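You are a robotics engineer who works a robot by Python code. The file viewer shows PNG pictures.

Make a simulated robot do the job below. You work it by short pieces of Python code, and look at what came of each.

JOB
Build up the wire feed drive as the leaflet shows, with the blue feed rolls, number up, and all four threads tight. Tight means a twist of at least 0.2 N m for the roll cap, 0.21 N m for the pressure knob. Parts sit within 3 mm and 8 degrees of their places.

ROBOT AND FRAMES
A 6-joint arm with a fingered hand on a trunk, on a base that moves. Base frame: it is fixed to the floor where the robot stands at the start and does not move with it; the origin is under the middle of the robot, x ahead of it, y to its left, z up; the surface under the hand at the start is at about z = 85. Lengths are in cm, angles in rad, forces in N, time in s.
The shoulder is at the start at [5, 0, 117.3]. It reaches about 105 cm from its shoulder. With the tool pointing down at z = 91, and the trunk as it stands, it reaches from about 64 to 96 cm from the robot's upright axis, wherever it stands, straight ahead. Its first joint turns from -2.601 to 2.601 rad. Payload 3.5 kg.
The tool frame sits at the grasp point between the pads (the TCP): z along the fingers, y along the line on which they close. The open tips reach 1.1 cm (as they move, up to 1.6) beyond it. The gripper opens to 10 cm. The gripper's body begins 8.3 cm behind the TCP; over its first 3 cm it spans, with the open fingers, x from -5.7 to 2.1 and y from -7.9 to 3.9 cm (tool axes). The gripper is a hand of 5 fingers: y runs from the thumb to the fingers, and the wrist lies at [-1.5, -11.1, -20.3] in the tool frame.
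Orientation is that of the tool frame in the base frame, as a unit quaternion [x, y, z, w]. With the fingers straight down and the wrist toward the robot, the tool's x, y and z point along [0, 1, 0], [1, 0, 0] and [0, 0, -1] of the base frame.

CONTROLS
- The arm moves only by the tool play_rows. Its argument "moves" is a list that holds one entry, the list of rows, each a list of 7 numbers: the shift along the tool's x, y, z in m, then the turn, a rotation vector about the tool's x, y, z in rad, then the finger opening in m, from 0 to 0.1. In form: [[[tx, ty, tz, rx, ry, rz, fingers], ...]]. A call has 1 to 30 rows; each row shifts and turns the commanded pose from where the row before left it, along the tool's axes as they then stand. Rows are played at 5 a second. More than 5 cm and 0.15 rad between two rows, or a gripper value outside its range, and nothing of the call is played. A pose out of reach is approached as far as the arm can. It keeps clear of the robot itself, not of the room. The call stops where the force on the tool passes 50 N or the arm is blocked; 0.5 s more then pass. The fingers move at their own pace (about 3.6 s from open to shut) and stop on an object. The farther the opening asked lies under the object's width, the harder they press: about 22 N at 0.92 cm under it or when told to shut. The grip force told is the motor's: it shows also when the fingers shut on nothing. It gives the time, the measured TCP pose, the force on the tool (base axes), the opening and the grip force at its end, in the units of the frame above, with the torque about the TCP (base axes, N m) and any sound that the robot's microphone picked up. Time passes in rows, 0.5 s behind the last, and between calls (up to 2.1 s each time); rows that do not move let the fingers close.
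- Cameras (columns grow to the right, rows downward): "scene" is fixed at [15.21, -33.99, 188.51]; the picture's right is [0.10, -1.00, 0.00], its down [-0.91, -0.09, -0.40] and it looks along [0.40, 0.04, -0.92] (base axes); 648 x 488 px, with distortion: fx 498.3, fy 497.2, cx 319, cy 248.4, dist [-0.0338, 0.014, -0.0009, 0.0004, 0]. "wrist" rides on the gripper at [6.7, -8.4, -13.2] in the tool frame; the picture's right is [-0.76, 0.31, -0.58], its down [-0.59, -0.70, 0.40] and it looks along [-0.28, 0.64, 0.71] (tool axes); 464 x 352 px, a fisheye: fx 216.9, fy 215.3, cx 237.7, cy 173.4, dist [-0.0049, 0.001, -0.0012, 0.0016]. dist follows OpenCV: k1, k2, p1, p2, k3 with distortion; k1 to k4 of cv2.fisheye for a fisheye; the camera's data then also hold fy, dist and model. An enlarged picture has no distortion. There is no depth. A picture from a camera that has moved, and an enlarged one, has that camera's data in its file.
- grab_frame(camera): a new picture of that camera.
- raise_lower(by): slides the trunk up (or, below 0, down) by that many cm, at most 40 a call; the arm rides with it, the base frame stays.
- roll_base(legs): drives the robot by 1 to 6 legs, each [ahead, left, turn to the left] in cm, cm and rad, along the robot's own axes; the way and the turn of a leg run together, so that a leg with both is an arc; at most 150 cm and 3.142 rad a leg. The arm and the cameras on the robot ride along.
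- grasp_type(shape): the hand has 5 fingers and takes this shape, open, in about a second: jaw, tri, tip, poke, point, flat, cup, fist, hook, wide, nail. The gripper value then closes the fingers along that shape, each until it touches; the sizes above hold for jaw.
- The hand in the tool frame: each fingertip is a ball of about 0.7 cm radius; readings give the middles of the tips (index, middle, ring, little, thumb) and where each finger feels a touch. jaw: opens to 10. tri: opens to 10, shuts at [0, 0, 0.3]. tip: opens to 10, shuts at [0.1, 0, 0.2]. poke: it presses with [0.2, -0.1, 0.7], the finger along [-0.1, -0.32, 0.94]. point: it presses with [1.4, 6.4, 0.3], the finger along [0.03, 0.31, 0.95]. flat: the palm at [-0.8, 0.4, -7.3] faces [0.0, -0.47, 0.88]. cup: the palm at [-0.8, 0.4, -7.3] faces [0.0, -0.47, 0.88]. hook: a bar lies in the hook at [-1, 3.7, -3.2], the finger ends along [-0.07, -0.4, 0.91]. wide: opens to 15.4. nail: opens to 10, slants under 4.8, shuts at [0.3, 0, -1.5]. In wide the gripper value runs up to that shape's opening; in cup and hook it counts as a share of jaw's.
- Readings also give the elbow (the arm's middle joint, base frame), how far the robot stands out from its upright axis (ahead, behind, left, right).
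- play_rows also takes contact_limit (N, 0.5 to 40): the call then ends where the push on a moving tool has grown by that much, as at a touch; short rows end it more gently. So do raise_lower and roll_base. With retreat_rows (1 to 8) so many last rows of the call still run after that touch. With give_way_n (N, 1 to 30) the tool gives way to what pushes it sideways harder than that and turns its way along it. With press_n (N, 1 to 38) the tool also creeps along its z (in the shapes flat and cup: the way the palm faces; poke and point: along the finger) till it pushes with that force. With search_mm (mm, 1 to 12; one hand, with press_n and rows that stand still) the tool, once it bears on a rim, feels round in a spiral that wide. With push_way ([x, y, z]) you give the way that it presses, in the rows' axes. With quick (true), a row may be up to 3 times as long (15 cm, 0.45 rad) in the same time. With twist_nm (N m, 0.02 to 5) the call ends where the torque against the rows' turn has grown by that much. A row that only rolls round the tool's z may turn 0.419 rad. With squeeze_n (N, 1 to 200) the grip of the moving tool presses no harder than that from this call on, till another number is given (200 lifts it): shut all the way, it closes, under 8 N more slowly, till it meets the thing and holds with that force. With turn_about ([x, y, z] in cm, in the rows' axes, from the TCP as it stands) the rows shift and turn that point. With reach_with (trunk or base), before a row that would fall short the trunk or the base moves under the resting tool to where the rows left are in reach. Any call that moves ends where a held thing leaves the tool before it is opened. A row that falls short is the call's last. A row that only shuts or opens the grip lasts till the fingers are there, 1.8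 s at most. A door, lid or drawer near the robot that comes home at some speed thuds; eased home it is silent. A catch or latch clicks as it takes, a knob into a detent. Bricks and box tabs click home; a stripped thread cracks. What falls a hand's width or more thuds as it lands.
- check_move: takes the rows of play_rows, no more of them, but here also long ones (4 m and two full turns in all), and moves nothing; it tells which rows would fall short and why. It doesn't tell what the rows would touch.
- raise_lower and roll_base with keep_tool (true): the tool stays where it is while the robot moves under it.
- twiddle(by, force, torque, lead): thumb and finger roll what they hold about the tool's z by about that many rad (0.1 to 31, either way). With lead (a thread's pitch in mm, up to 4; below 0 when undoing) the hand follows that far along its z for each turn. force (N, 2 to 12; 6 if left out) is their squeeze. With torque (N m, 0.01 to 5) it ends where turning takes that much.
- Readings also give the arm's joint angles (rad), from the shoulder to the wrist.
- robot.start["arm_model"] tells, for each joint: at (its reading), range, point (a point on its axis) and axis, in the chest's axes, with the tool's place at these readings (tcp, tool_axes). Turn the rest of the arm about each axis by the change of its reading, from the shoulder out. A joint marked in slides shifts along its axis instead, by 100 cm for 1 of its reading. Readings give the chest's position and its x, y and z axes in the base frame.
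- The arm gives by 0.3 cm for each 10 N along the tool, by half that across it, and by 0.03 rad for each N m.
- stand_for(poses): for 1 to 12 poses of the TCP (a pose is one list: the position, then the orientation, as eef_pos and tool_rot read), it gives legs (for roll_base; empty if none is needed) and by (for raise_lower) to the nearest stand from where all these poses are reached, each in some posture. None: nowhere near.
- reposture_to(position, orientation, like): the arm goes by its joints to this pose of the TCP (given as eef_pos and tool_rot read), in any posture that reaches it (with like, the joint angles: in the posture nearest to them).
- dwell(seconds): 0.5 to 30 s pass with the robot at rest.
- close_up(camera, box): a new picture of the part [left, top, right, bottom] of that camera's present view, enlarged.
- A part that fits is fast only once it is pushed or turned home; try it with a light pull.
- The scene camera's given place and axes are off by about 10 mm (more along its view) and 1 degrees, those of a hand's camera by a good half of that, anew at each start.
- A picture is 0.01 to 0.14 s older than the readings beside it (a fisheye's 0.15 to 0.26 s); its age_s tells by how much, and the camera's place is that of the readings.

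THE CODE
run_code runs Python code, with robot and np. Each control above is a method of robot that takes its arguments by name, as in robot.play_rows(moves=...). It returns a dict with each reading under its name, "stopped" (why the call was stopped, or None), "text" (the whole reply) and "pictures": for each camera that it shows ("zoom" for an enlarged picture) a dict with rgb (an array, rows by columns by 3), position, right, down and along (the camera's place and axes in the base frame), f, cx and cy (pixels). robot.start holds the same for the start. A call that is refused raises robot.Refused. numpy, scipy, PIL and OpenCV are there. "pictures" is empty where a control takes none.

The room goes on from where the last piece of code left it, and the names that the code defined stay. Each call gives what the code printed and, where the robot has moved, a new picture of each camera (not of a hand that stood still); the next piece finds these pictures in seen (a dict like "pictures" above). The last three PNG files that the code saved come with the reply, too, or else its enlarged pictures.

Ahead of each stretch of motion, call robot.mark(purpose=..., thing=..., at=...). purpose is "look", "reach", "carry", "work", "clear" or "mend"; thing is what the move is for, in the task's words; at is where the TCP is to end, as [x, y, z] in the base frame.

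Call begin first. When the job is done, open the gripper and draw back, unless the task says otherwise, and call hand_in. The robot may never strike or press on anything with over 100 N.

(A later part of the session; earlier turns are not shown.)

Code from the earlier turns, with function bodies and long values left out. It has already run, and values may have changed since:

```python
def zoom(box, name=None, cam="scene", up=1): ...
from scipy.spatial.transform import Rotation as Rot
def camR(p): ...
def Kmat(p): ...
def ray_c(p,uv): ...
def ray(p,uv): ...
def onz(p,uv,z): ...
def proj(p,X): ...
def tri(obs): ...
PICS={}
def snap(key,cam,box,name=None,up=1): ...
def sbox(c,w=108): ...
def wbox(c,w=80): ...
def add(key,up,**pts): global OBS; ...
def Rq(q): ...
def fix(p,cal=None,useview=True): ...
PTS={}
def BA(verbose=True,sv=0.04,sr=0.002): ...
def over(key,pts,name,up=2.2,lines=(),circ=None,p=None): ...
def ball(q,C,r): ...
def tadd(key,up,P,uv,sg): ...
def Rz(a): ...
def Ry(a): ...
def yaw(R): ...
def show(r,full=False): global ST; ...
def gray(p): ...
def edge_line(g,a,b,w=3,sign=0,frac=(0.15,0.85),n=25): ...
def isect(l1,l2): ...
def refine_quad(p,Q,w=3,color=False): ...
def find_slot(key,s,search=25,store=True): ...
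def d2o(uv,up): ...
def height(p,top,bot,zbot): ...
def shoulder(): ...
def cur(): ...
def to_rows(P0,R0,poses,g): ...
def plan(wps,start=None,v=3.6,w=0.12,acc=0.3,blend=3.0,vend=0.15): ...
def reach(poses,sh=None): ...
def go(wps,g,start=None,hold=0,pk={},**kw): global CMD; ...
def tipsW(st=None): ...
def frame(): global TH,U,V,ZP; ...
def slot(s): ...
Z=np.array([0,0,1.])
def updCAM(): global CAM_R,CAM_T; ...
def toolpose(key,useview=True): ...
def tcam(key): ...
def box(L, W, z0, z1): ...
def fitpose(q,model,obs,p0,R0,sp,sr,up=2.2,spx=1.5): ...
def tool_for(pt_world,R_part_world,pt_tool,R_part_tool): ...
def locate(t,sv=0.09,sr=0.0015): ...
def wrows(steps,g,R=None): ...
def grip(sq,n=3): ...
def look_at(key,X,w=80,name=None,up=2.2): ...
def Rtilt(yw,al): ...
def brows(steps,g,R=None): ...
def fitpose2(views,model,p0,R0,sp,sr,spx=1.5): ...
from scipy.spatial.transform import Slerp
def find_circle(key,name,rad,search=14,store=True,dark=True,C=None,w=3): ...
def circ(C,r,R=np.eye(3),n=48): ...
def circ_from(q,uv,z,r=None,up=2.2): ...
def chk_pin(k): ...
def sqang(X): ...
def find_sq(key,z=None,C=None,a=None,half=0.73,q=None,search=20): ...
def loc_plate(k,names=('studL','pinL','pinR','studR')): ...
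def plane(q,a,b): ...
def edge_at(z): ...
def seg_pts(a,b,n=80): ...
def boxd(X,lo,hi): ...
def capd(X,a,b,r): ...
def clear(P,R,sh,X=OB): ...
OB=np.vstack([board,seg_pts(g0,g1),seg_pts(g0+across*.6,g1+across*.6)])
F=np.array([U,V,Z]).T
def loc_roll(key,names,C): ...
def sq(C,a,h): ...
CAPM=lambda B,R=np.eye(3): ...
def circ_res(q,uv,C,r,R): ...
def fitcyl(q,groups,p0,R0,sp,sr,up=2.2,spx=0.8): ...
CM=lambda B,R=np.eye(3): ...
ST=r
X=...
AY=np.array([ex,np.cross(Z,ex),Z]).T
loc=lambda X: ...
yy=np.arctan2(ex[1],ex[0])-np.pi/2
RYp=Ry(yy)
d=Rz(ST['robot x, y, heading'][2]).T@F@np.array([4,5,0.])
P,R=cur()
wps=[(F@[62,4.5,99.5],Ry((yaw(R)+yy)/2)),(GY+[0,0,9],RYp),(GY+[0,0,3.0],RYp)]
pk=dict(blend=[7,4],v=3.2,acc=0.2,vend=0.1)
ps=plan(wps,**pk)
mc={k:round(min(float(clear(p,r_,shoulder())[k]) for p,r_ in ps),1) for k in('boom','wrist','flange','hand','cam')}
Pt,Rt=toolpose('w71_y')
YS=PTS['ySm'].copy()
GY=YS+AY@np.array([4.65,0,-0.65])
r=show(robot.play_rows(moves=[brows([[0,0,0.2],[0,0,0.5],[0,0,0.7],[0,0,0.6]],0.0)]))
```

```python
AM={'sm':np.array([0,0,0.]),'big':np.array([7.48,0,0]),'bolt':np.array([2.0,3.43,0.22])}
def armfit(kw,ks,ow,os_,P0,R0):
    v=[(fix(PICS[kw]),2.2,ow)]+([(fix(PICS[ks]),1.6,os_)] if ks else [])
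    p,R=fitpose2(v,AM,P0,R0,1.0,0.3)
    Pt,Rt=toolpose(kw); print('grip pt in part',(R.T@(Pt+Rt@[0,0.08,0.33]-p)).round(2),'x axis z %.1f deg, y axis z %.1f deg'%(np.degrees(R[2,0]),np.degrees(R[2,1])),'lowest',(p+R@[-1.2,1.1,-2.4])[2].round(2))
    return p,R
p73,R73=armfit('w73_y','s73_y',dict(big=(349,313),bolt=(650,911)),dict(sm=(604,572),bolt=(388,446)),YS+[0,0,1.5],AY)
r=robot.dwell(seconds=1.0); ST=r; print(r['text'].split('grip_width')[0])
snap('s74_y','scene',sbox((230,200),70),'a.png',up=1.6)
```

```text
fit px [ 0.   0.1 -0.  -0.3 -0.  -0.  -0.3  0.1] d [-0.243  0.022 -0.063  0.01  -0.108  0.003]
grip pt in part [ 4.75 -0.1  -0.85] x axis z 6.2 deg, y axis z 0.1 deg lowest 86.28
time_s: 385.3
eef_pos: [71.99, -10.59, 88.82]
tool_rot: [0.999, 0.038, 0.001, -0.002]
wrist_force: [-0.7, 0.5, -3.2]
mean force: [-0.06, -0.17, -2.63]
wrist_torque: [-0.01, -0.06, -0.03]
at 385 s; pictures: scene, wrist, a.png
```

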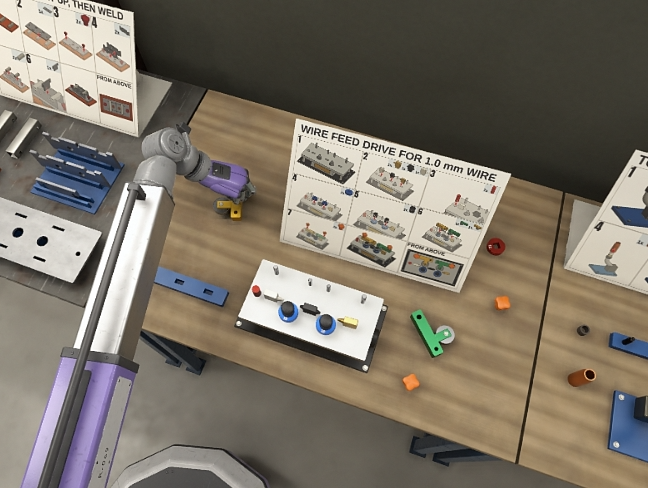

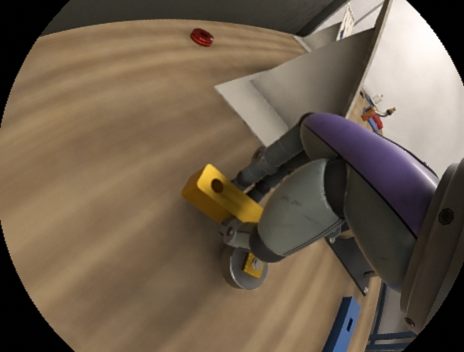

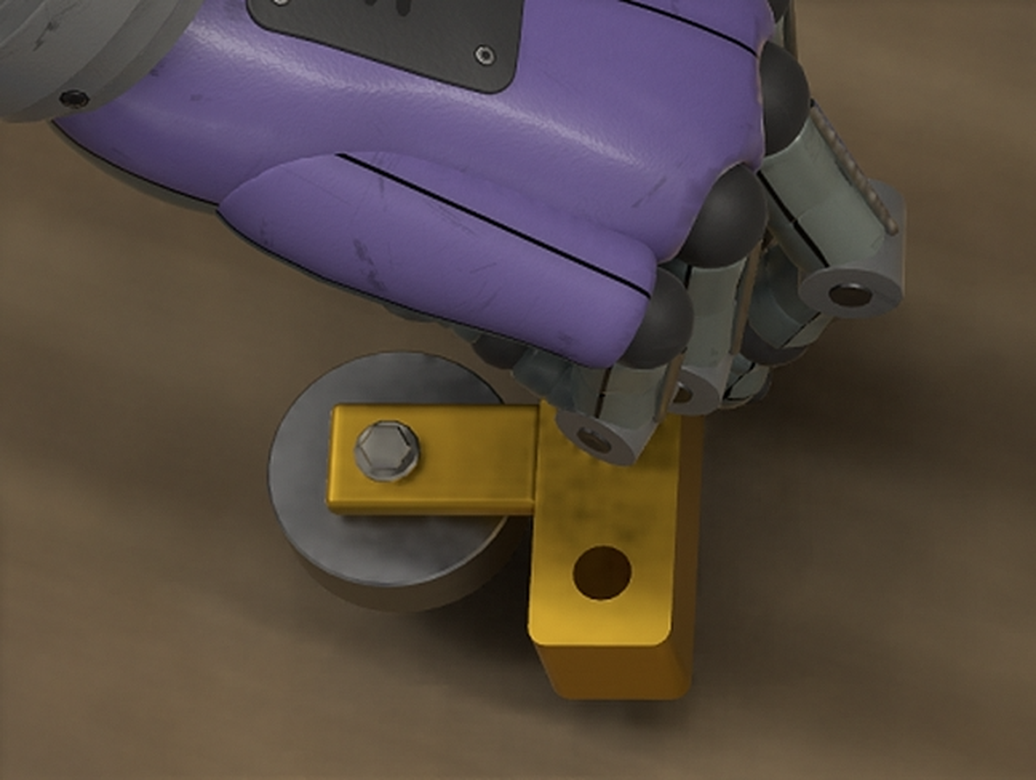

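```python
Pt,Rt=toolpose('w73_y')
pT=Rt.T@(p73-Pt); RT=Rt.T@R73
exL=PTS['studL']-PTS['pinL']; exL[2]=0; exL/=np.linalg.norm(exL); AL=np.array([exL,np.cross(Z,exL),Z]).T
OL=np.r_[PTS['pinL'][:2],ZP+2.4]
Ph,Rh=tool_for(OL+[0,0,3.45+1.6],AL,pT,RT)
P,R=cur()
sl=Slerp([0,1],Rot.from_matrix([R,Rh]))
wps=[(P+F@[-3,-0.5,9.0],sl(0.22).as_matrix()),(F@[59,-2,100.0],sl(0.8).as_matrix()),(Ph+[0,0,1.2],Rh),(Ph,Rh)]
pk=dict(blend=[6,5,1.0],v=2.2,w=0.08,acc=0.15,vend=0.1)
ps=plan(wps,**pk); mc={k:round(min(float(clear(p,r_,shoulder())[k]) for p,r_ in ps),1) for k in('boom','wrist','flange','hand','cam')}; print(mc,reach(ps))
cn=np.array([[-1.2,1.1,-2.4],[-1.2,-1.1,-2.4],[8.9,1.1,-2.4],[8.9,-1.1,-2.4],[2,5.45,-1.8]])
for p,r_ in ps[::3]:
    W_=(cn@RT.T+pT)@r_.T+p; print((F.T@p).round(1),'low',W_[:,2].min().round(1),'minv',(W_@F)[:,1].min().round(1),'leaf',np.linalg.norm(W_[:,None]-OB[None],axis=2).min().round(1))
r=go(wps,0.0,hold=2,pk=pk,squeeze_n=12)
look_at('w75_y',cur()[0],130,'b.png')
look_at('w75_studL',PTS['studL']-[0,0,1],70); over('w75_studL',[PTS['studL']],'c.png',lines=[circ(PTS['studL'],0.4),circ(np.r_[PTS['studL'][:2],ZP],0.48)])
snap('s75_y','scene',sbox((295,275),90),'a.png',up=1.6)
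```

```text
{'boom': 23.2, 'wrist': 19.5, 'flange': 11.7, 'hand': 5.1, 'cam': 20.0} n=25 wrist dist 55.6..76.6 (48..81) bend 1.13..1.51
[72.2  8.3 89.2] low 86.7 minv 5.3 leaf 10.1
[71.2  8.1 92. ] low 89.5 minv 4.7 leaf 9.6
[68.9  7.  96.4] low 94.0 minv 2.7 leaf 8.9
[65.7  4.4 98.5] low 96.3 minv -0.8 leaf 8.7
[62.4  1.3 99.3] low 97.1 minv -4.5 leaf 10.1
[59.2 -2.8 99.8] low 97.8 minv -8.8 leaf 11.4
[57.1 -7.5 99.8] low 97.9 minv -13.5 leaf 12.3
[ 56.1 -10.5  99.6] low 97.7 minv -16.5 leaf 13.4
[ 55.9 -11.   98.4] low 96.6 minv -17.0 leaf 13.0
n=27 wrist dist 55.6..76.6 (48..81) bend 1.13..1.51
time_s: 390.7
eef_pos: [51.21, -25.07, 98.31]
tool_rot: [0.794, 0.606, -0.04, 0.031]
wrist_force: [-0.1, -0.2, -3.2]
mean force: [0.35, -0.44, -2.65]
wrist_torque: [0.04, -0.04, -0.02]
grip_width: 1.71
grip_force: 11.8
fingertips: [[0.88, 1.77, 0.37], [-0.88, 1.74, 0.35], [-2.38, -1.88, -5.52], [-3.18, -1.67, -6.31], [0.02, -1.45, 0.29]]
touch: [[0.82, 1.2, 0.38], [-0.87, 1.16, 0.42], -, -, [-0.03, -1.01, 0.31]]
joint angles: [0.496, 1.78, 0.0, 0.075, 0.065, -1.129, -0.272]
joints allow a turn about the tool's z of: [2.094, -0.873]
robot x, y, heading: [-12.28, 4.22, -0.007]
chest position: [-12.14, 4.48, 107.11]
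err [-0.025 -0.07  -0.132] [ 0.003 -0.002 -0.004]
at 391 s; pictures: scene, wrist, b.png, c.png, a.png
```

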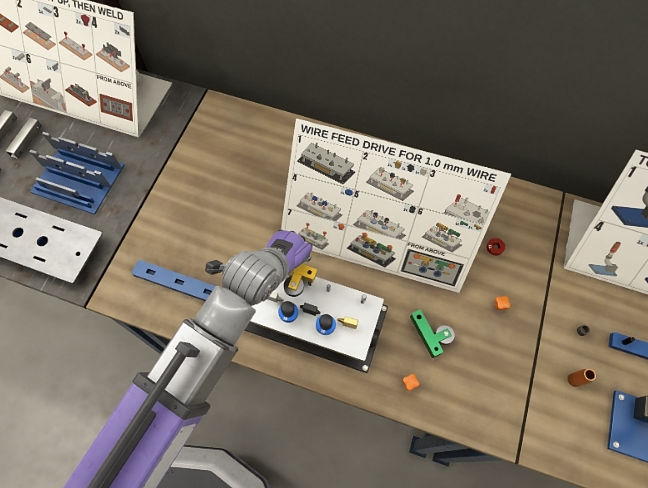

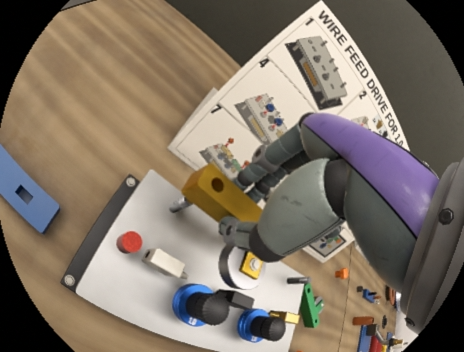

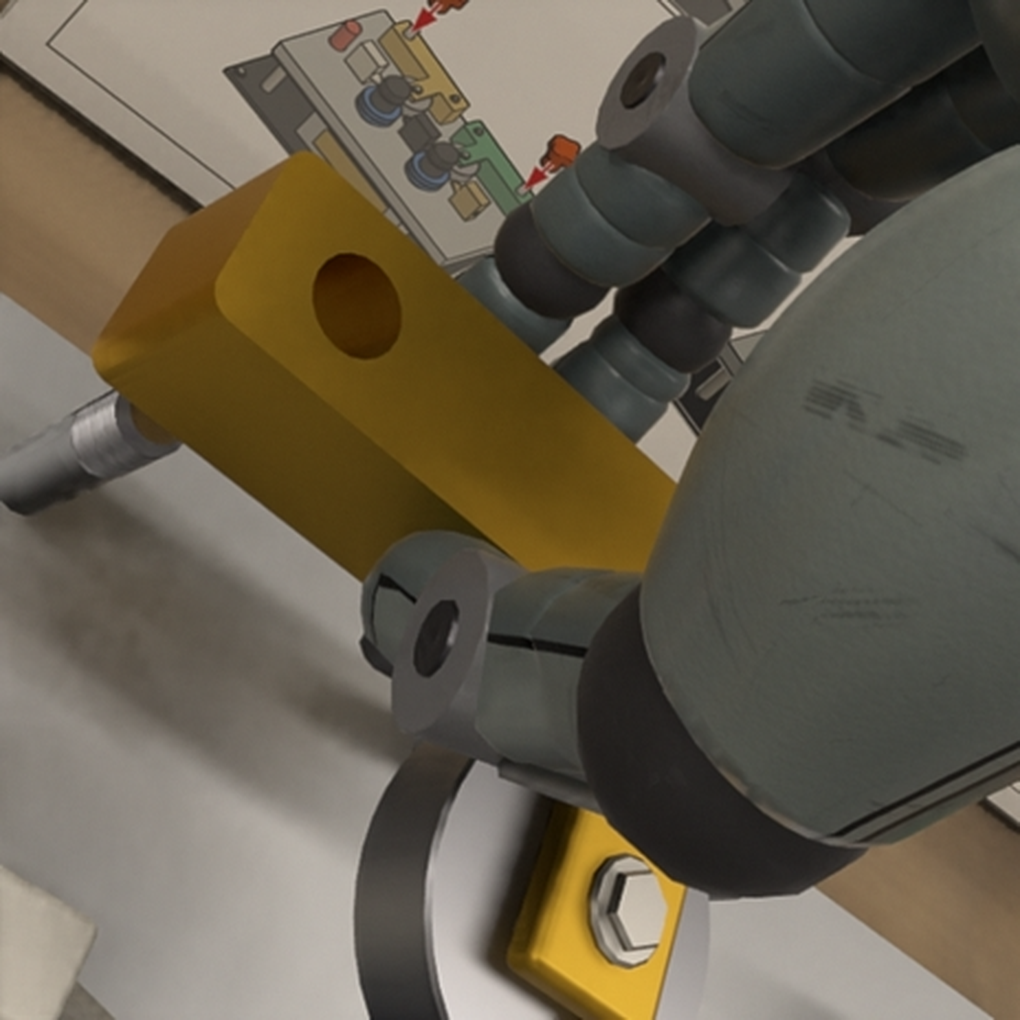

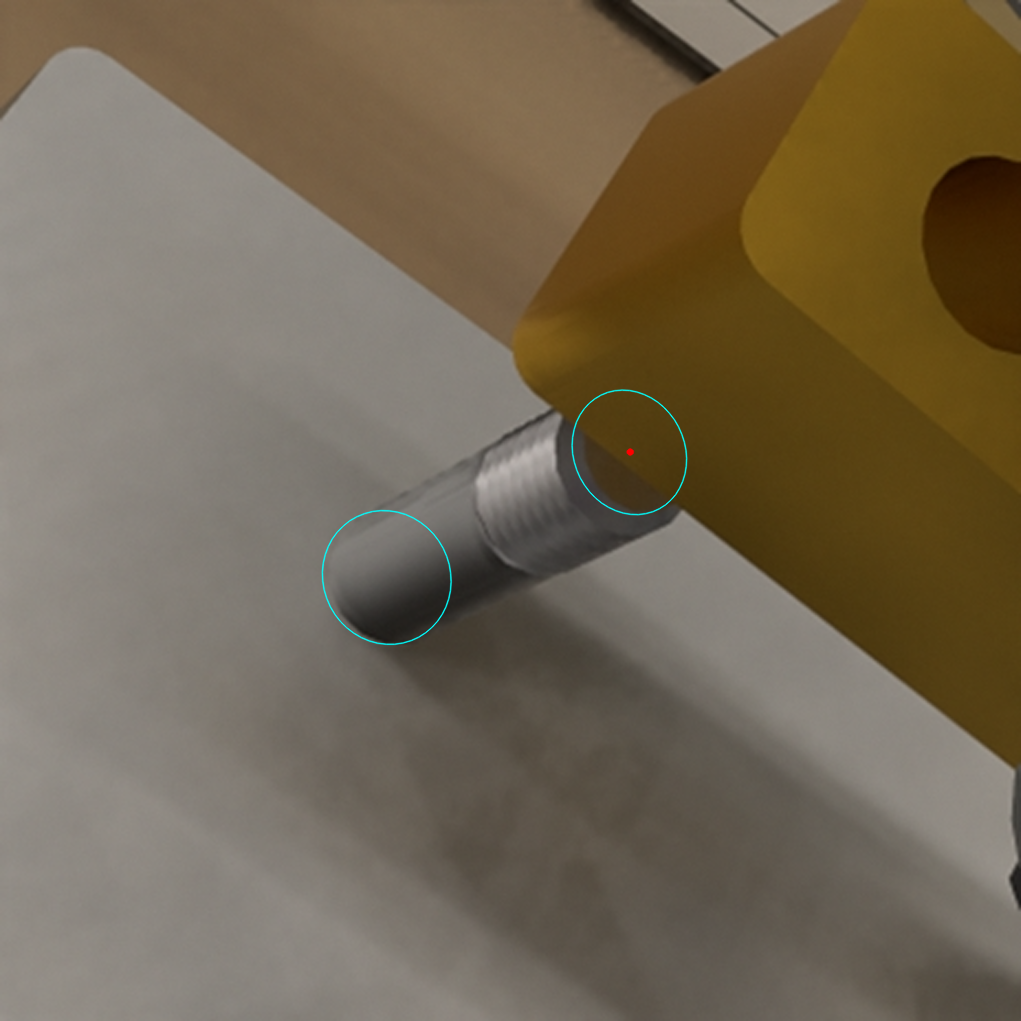

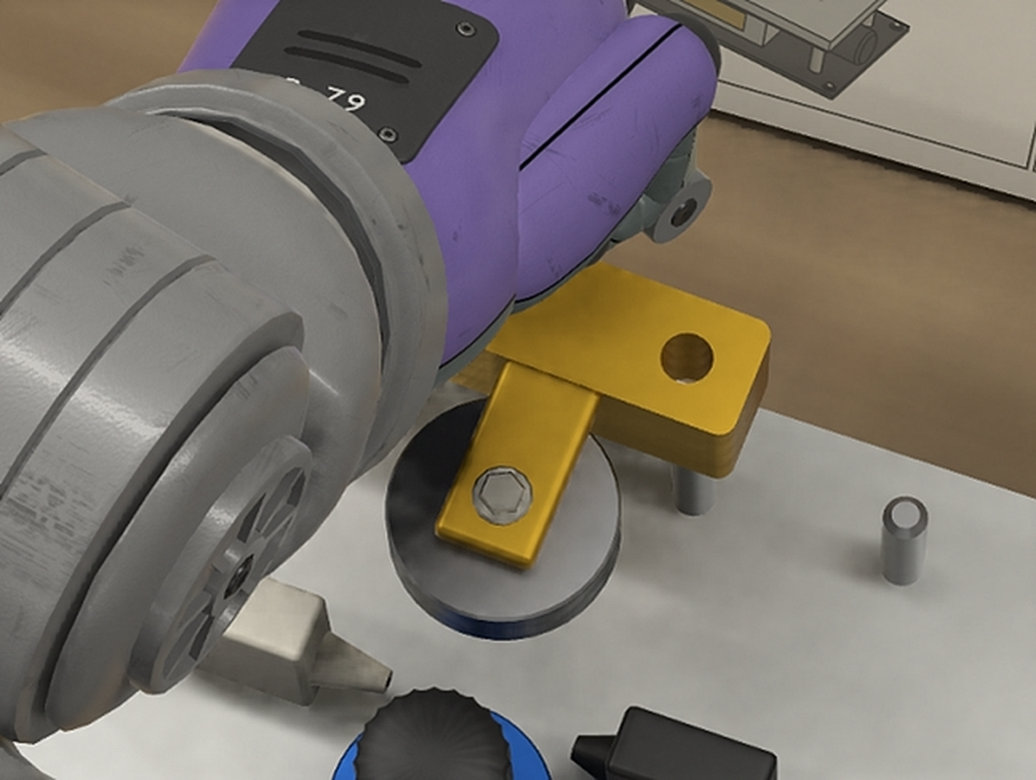

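```python
look_at('w75_studR',PTS['studR'],40); over('w75_studR',[PTS['studR']],'c.png',lines=[circ(PTS['studR'],0.4),circ(np.r_[PTS['studR'][:2],ZP],0.48)])
add('w75_studL',2.2,studL=(636,452)); locate(ST['time_s'])
p75,R75=armfit('w75_y','s75_y',dict(big=(357,306),bolt=(640,909)),dict(sm=(687,358),bolt=(501,491)),OL+[0,0,5],AL)
def rep(p,R,O,A): print('sm bottom',(F.T@(p+R@[0,0,-2.4]-O+[0,0,2.4])).round(3),'big bottom',(F.T@(p+R@[7.48,0,-2.4]-O-A@[7.49,0,-2.4])).round(3),'rot deg',np.degrees(F.T@Rot.from_matrix(R@A.T).as_rotvec()).round(2))
rep(p75,R75,OL,AL)
def ARM(p,R,sg=1):
    b=np.array([[-1.22,1.1,0],[8.88,1.1,0],[8.88,-1.1,0],[-1.22,-1.1,0],[-1.22,1.1,0]])
    return [b@R.T+p,(b-[0,0,2.4])@R.T+p,circ(p,0.44,R),circ(p+R@[7.48,0,0],0.54,R),circ(p+R@[2,3.43*sg,-0.58],2.0,R),circ(p+R@[2,3.43*sg,-1.78],2.0,R)]
over('w75_y',[],'b.png',lines=ARM(p75,R75)); over('s75_y',[PTS['pinR']],'a.png',up=1.6,lines=ARM(p75,R75)+[circ(np.r_[PTS['pinL'][:2],ZP],0.4)])
```

```text
view 390.7 [-0.004  0.033 -0.017  0.     0.     0.   ] cost 0.1 1
fit px [ 0.   0.   0.1 -0.3  0.  -0.  -0.1  0.4] d [-0.104  0.012 -0.192  0.    -0.017 -0.033]
grip pt in part [ 4.77 -0.03 -0.79] x axis z 0.3 deg, y axis z -0.9 deg lowest 96.3
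sm bottom [-0.065 -0.005  4.809] big bottom [ 0.183 -0.019  4.844] rot deg [ 0.26 -0.93 -1.9 ]
at 391 s; pictures: c.png, b.png, a.png
```

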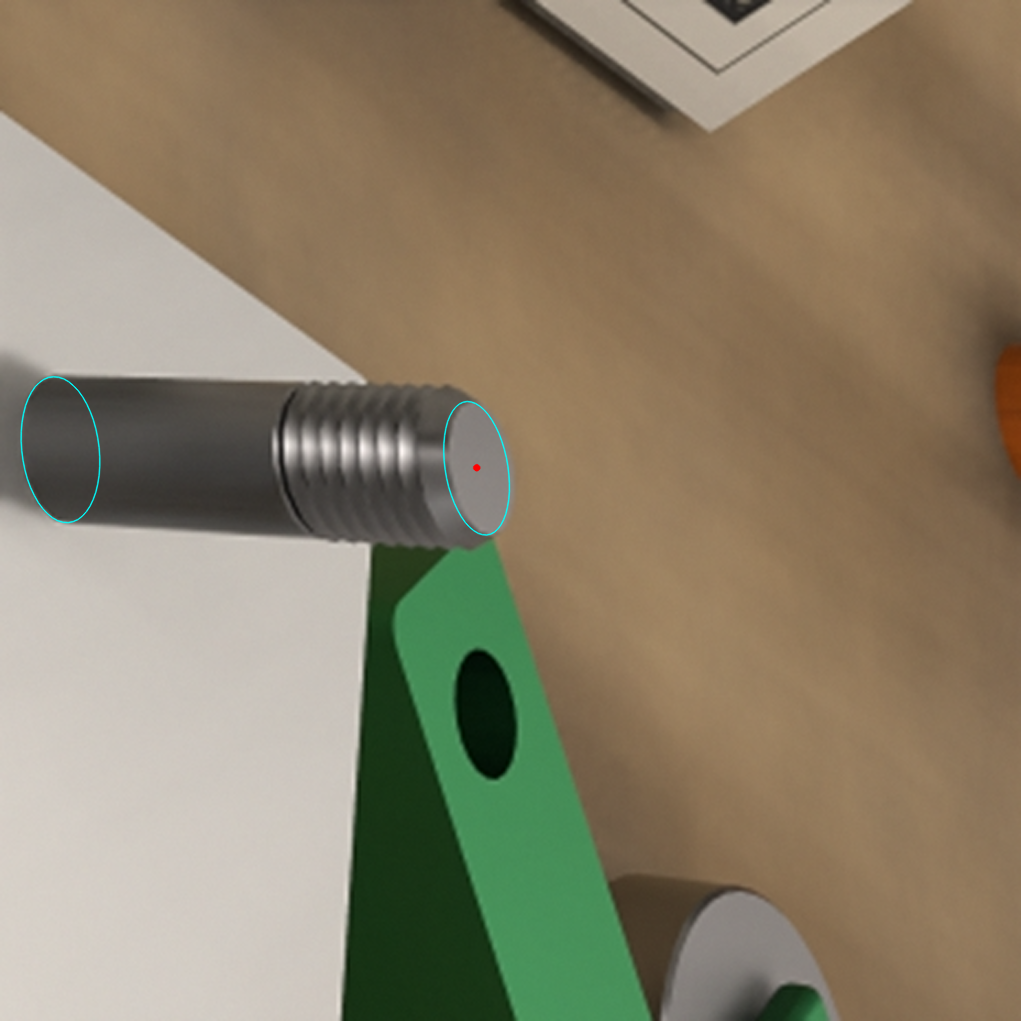

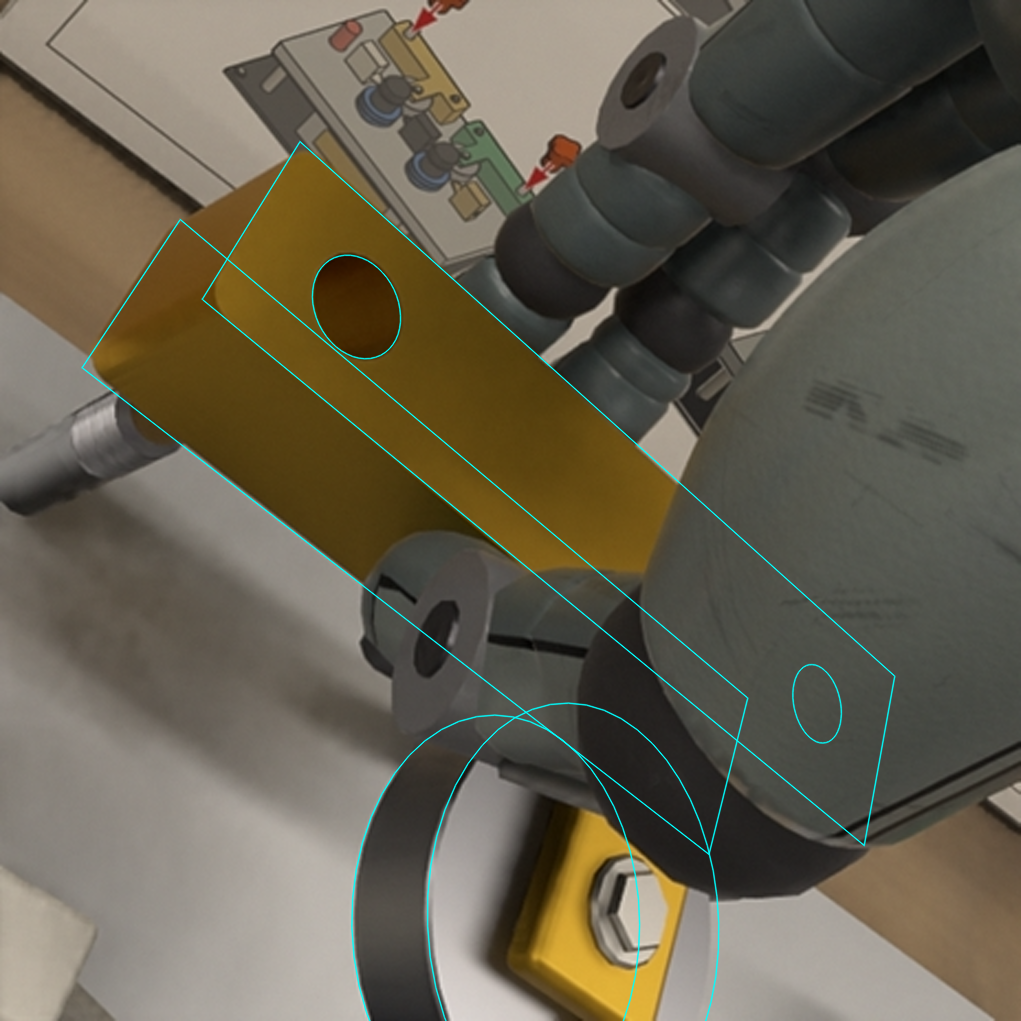

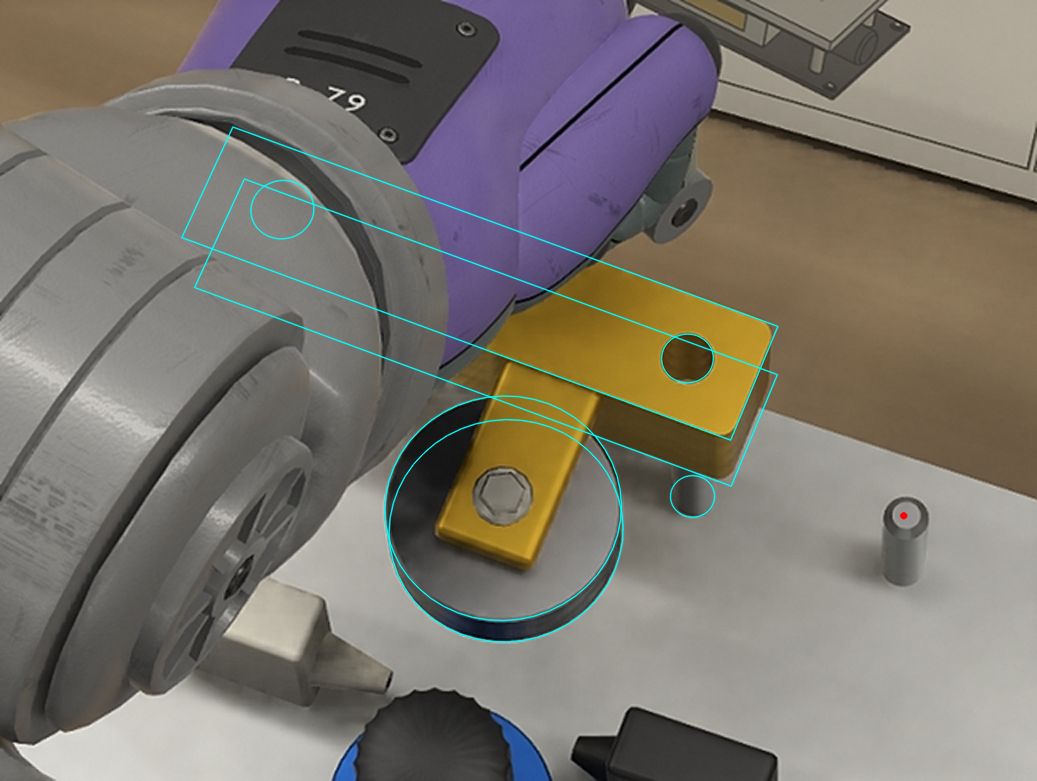

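```python
Pt,Rt=toolpose('w75_y'); pT=Rt.T@(p75-Pt); RT=Rt.T@R75
Pn,Rn=tool_for(OL+[0,0,3.45+0.25],AL,pT,RT)
r=go([(Pn+[0,0,0.4],Rn),(Pn,Rn)],0.0,start=(Pt,Rt),hold=2,pk=dict(v=0.35,w=0.015,acc=0.3,vend=0.2,blend=0.3))
PTS['studLb']=np.r_[PTS['studL'][:2],ZP]; PTS['studRb']=np.r_[PTS['studR'][:2],ZP]
look_at('w76_y',cur()[0],130,'b.png')
look_at('w76_studR',PTS['studR'],40); find_circle('w76_studR','studR',0.4,22,dark=False,w=2)
look_at('w76_studL',PTS['studL']-[0,0,2],60); over('w76_studL',[],'c.png',lines=[circ(PTS['studLb'],0.48),circ(PTS['studLb']+[0,0,2.3],0.49)])
snap('s76_y','scene',sbox((298,278),60),'a.png',up=1.6)
```

```text
n=9 wrist dist 55.6..55.7 (48..81) bend 1.13..1.13
time_s: 392.6
eef_pos: [51.24, -24.95, 97.16]
tool_rot: [0.783, 0.62, -0.047, 0.03]
wrist_force: [0.1, -0.4, -2.6]
mean force: [-0.58, -0.06, -2.75]
wrist_torque: [0.04, -0.02, -0.02]
grip_width: 1.61
grip_force: 11.8
fingertips: [[0.95, 1.6, 0.36], [-0.88, 1.74, 0.35], [-2.38, -1.88, -5.52], [-3.18, -1.67, -6.31], [-0.06, -1.56, 0.42]]
touch: [[0.85, 1.2, 0.4], [-0.92, 1.19, 0.31], -, -, [0.0, -0.99, 0.39]]
joint angles: [0.497, 1.763, 0.0, 0.077, 0.079, -1.124, -0.316]
joints allow a turn about the tool's z of: [2.094, -0.873]
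robot x, y, heading: [-12.28, 4.22, -0.007]
chest position: [-12.14, 4.48, 107.11]
err [ 0.057  0.01  -0.001] [-0.006 -0.003  0.003]
w76_studR studR score 13 shift [ 2.881 -6.256] dr 0.9
at 393 s; pictures: scene, wrist, b.png, c.png, a.png
```

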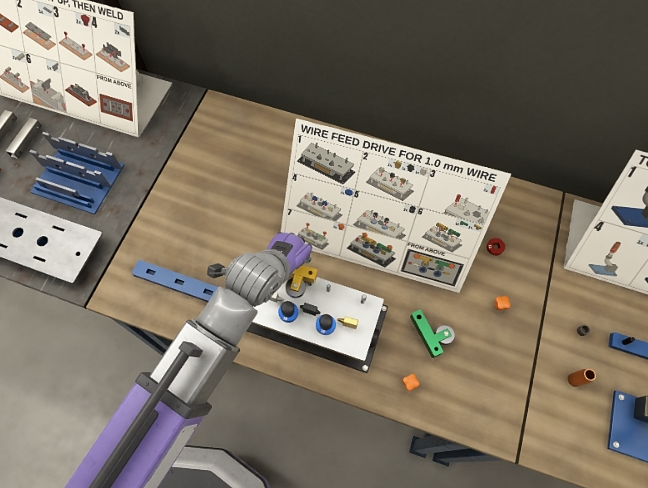

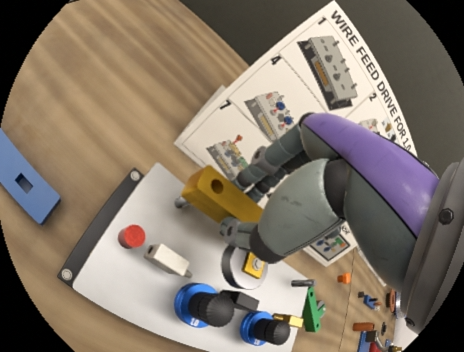

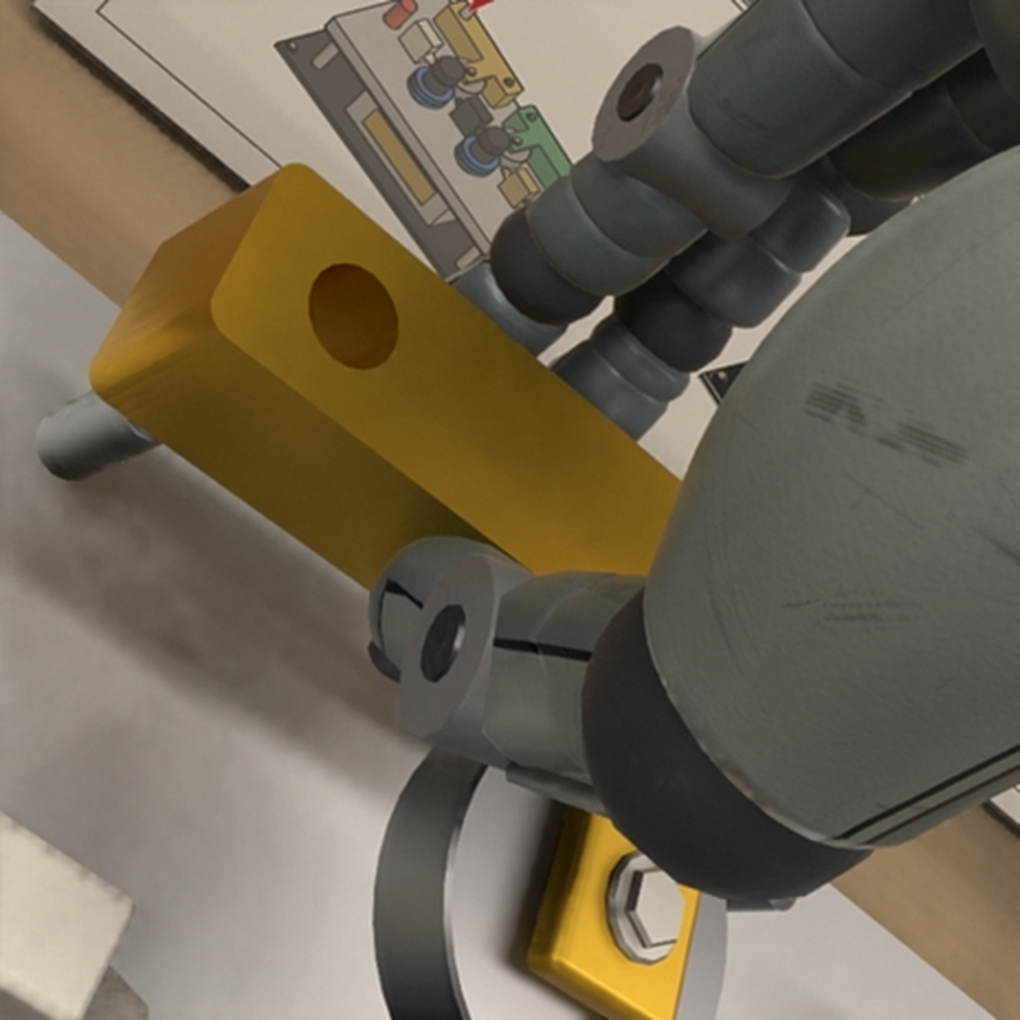

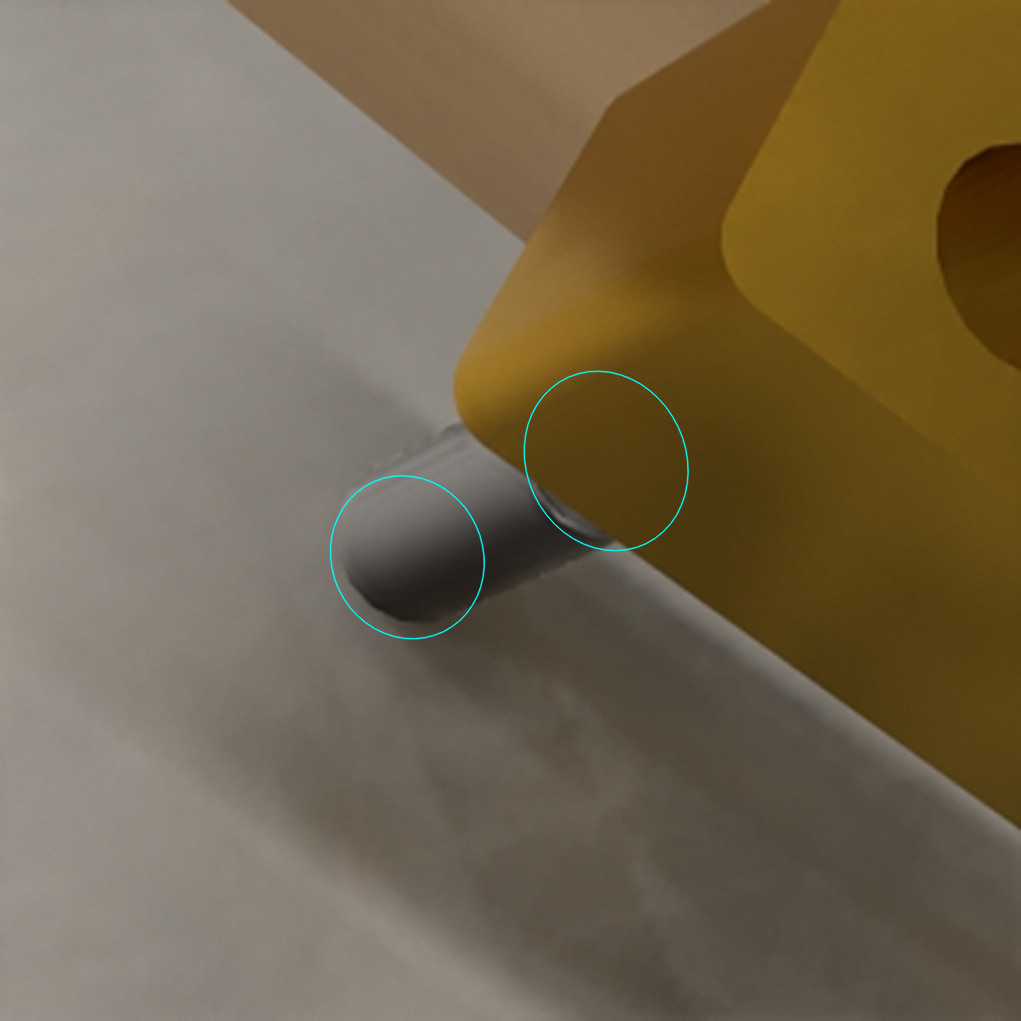

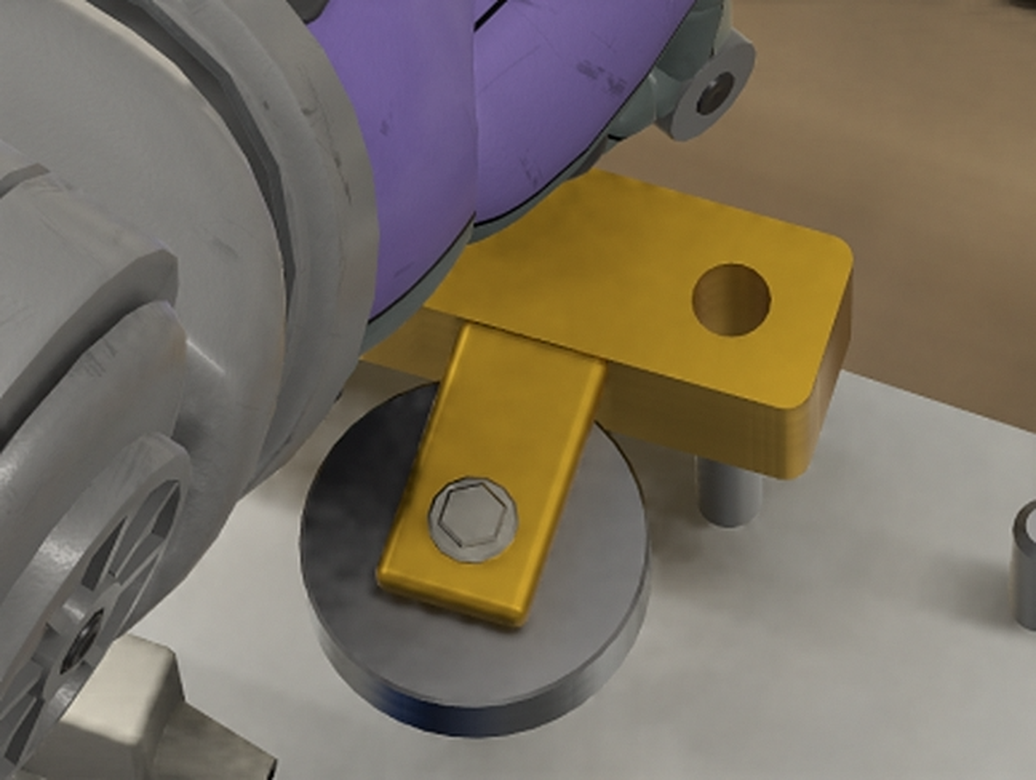

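```python
add('w76_studL',2.2,studLb=(417,542)); locate(ST['time_s'])
p76,R76=armfit('w76_y','s76_y',dict(big=(353,316),bolt=(659,906)),dict(sm=(731.5,300),bolt=(472,514)),OL+[0,0,3.7],AL)
rep(p76,R76,OL,AL)
over('w76_y',[],'b.png',lines=ARM(p76,R76)+[circ(PTS['studLb'],0.48)]); over('s76_y',[PTS['pinR']],'a.png',up=1.6,lines=ARM(p76,R76)+[circ(np.r_[PTS['pinL'][:2],ZP],0.4)])
```

```text
view 392.6 [-0.082  0.008 -0.045  0.     0.    -0.   ] cost 0.5 2
fit px [ 0.6  1.   0.  -1.1 -0.1  0.  -0.4  0.3] d [ 0.201 -0.095  0.074 -0.009  0.017  0.041]
grip pt in part [ 4.84 -0.02 -0.73] x axis z -0.7 deg, y axis z 0.8 deg lowest 95.32
sm bottom [ 0.185 -0.073  3.774] big bottom [-0.122 -0.09   3.679] rot deg [-0.75  0.81  2.35]
at 393 s; pictures: b.png, a.png
```

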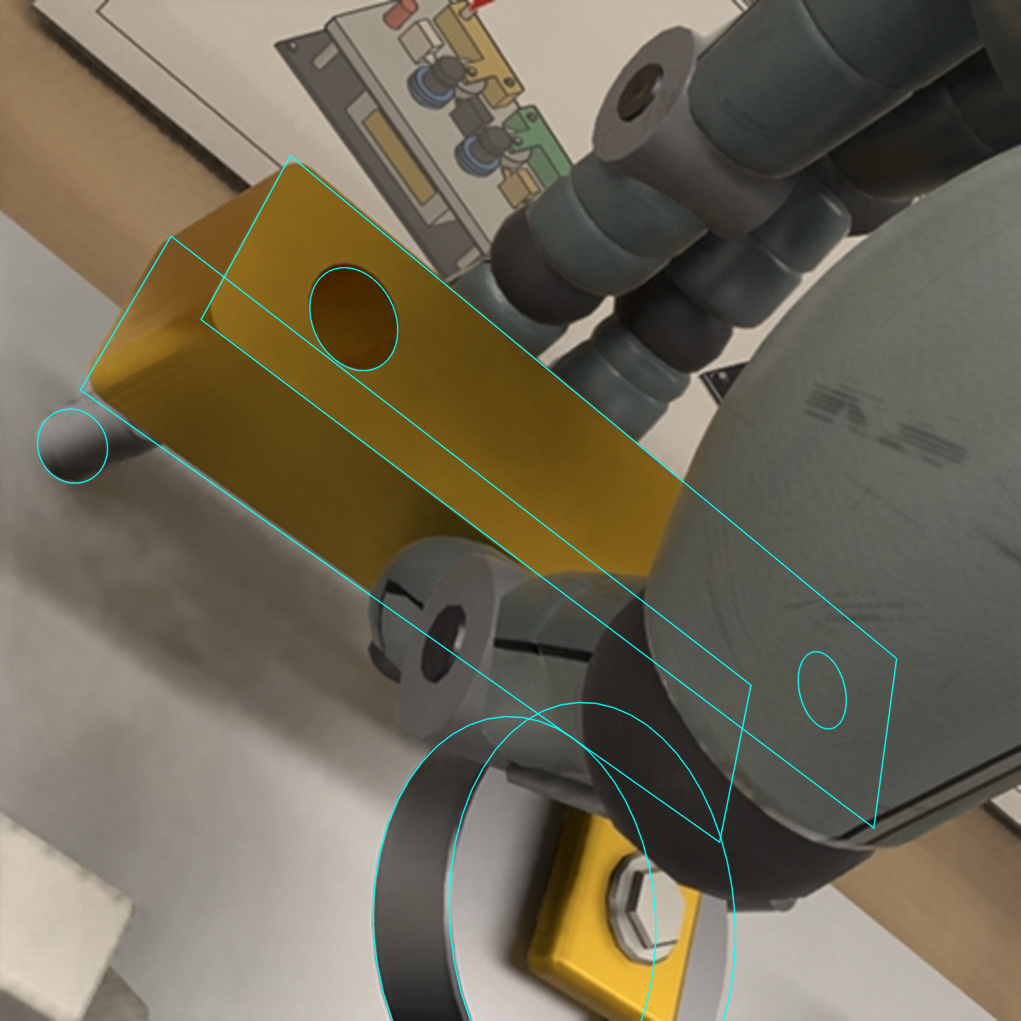

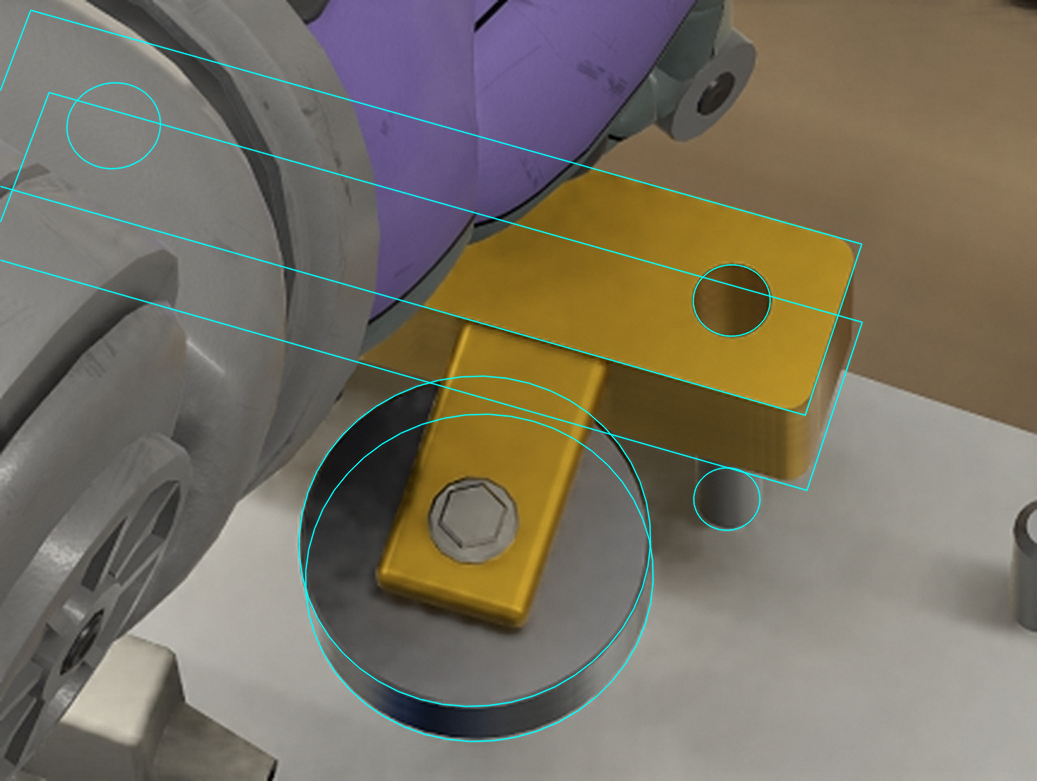

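```python
Pt,Rt=toolpose('w76_y')
dR=Rot.from_rotvec(F@np.radians([0.4,-0.4,-1.9])).as_matrix()
Rn=dR@Rt; Pn=Pt+F@[0.02,0.06,0]
ps=[(Pt+(Pn-Pt)*0.5,Slerp([0,1],Rot.from_matrix([Rt,Rn]))(0.5).as_matrix()),(Pn-[0,0,0.03],Rn)]+[(Pn-[0,0,0.03+0.11*i],Rn) for i in range(1,8)]
r=show(robot.play_rows(moves=[to_rows(Pt,Rt,ps,0.0)],contact_limit=2.5))
look_at('w77_y',cur()[0],130,'b.png')
look_at('w77_studR',PTS['studR'],40); find_circle('w77_studR','studR',0.4,22,dark=False,w=2)
look_at('w77_studL',PTS['studL']-[0,0,2],60); over('w77_studL',[],'c.png',lines=[circ(PTS['studLb'],0.48),circ(PTS['studLb']+[0,0,2.3],0.49)])
snap('s77_y','scene',sbox((298,278),60),'a.png',up=1.6)
```

```text
time_s: 394.8
eef_pos: [51.24, -25.08, 96.33]
tool_rot: [0.793, 0.607, -0.047, 0.027]
wrist_force: [-0.1, -0.1, -2.3]
wrist_torque: [0.07, -0.02, -0.02]
grip_width: 1.61
grip_force: 12.3
fingertips: [[0.95, 1.6, 0.36], [-0.88, 1.74, 0.35], [-2.38, -1.88, -5.52], [-3.18, -1.67, -6.31], [-0.02, -1.51, 0.32]]
touch: [[0.82, 1.2, 0.44], [-0.81, 1.18, 0.39], -, -, [-0.01, -0.99, 0.3]]
joint angles: [0.492, 1.749, 0.0, 0.075, 0.059, -1.11, -0.278]
joints allow a turn about the tool's z of: [2.094, -0.873]
robot x, y, heading: [-12.28, 4.22, -0.007]
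chest position: [-12.14, 4.48, 107.11]
w77_studR studR score 12 shift [-4.063 -4.282] dr 1.0
at 395 s; pictures: scene, wrist, b.png, c.png, a.png
```

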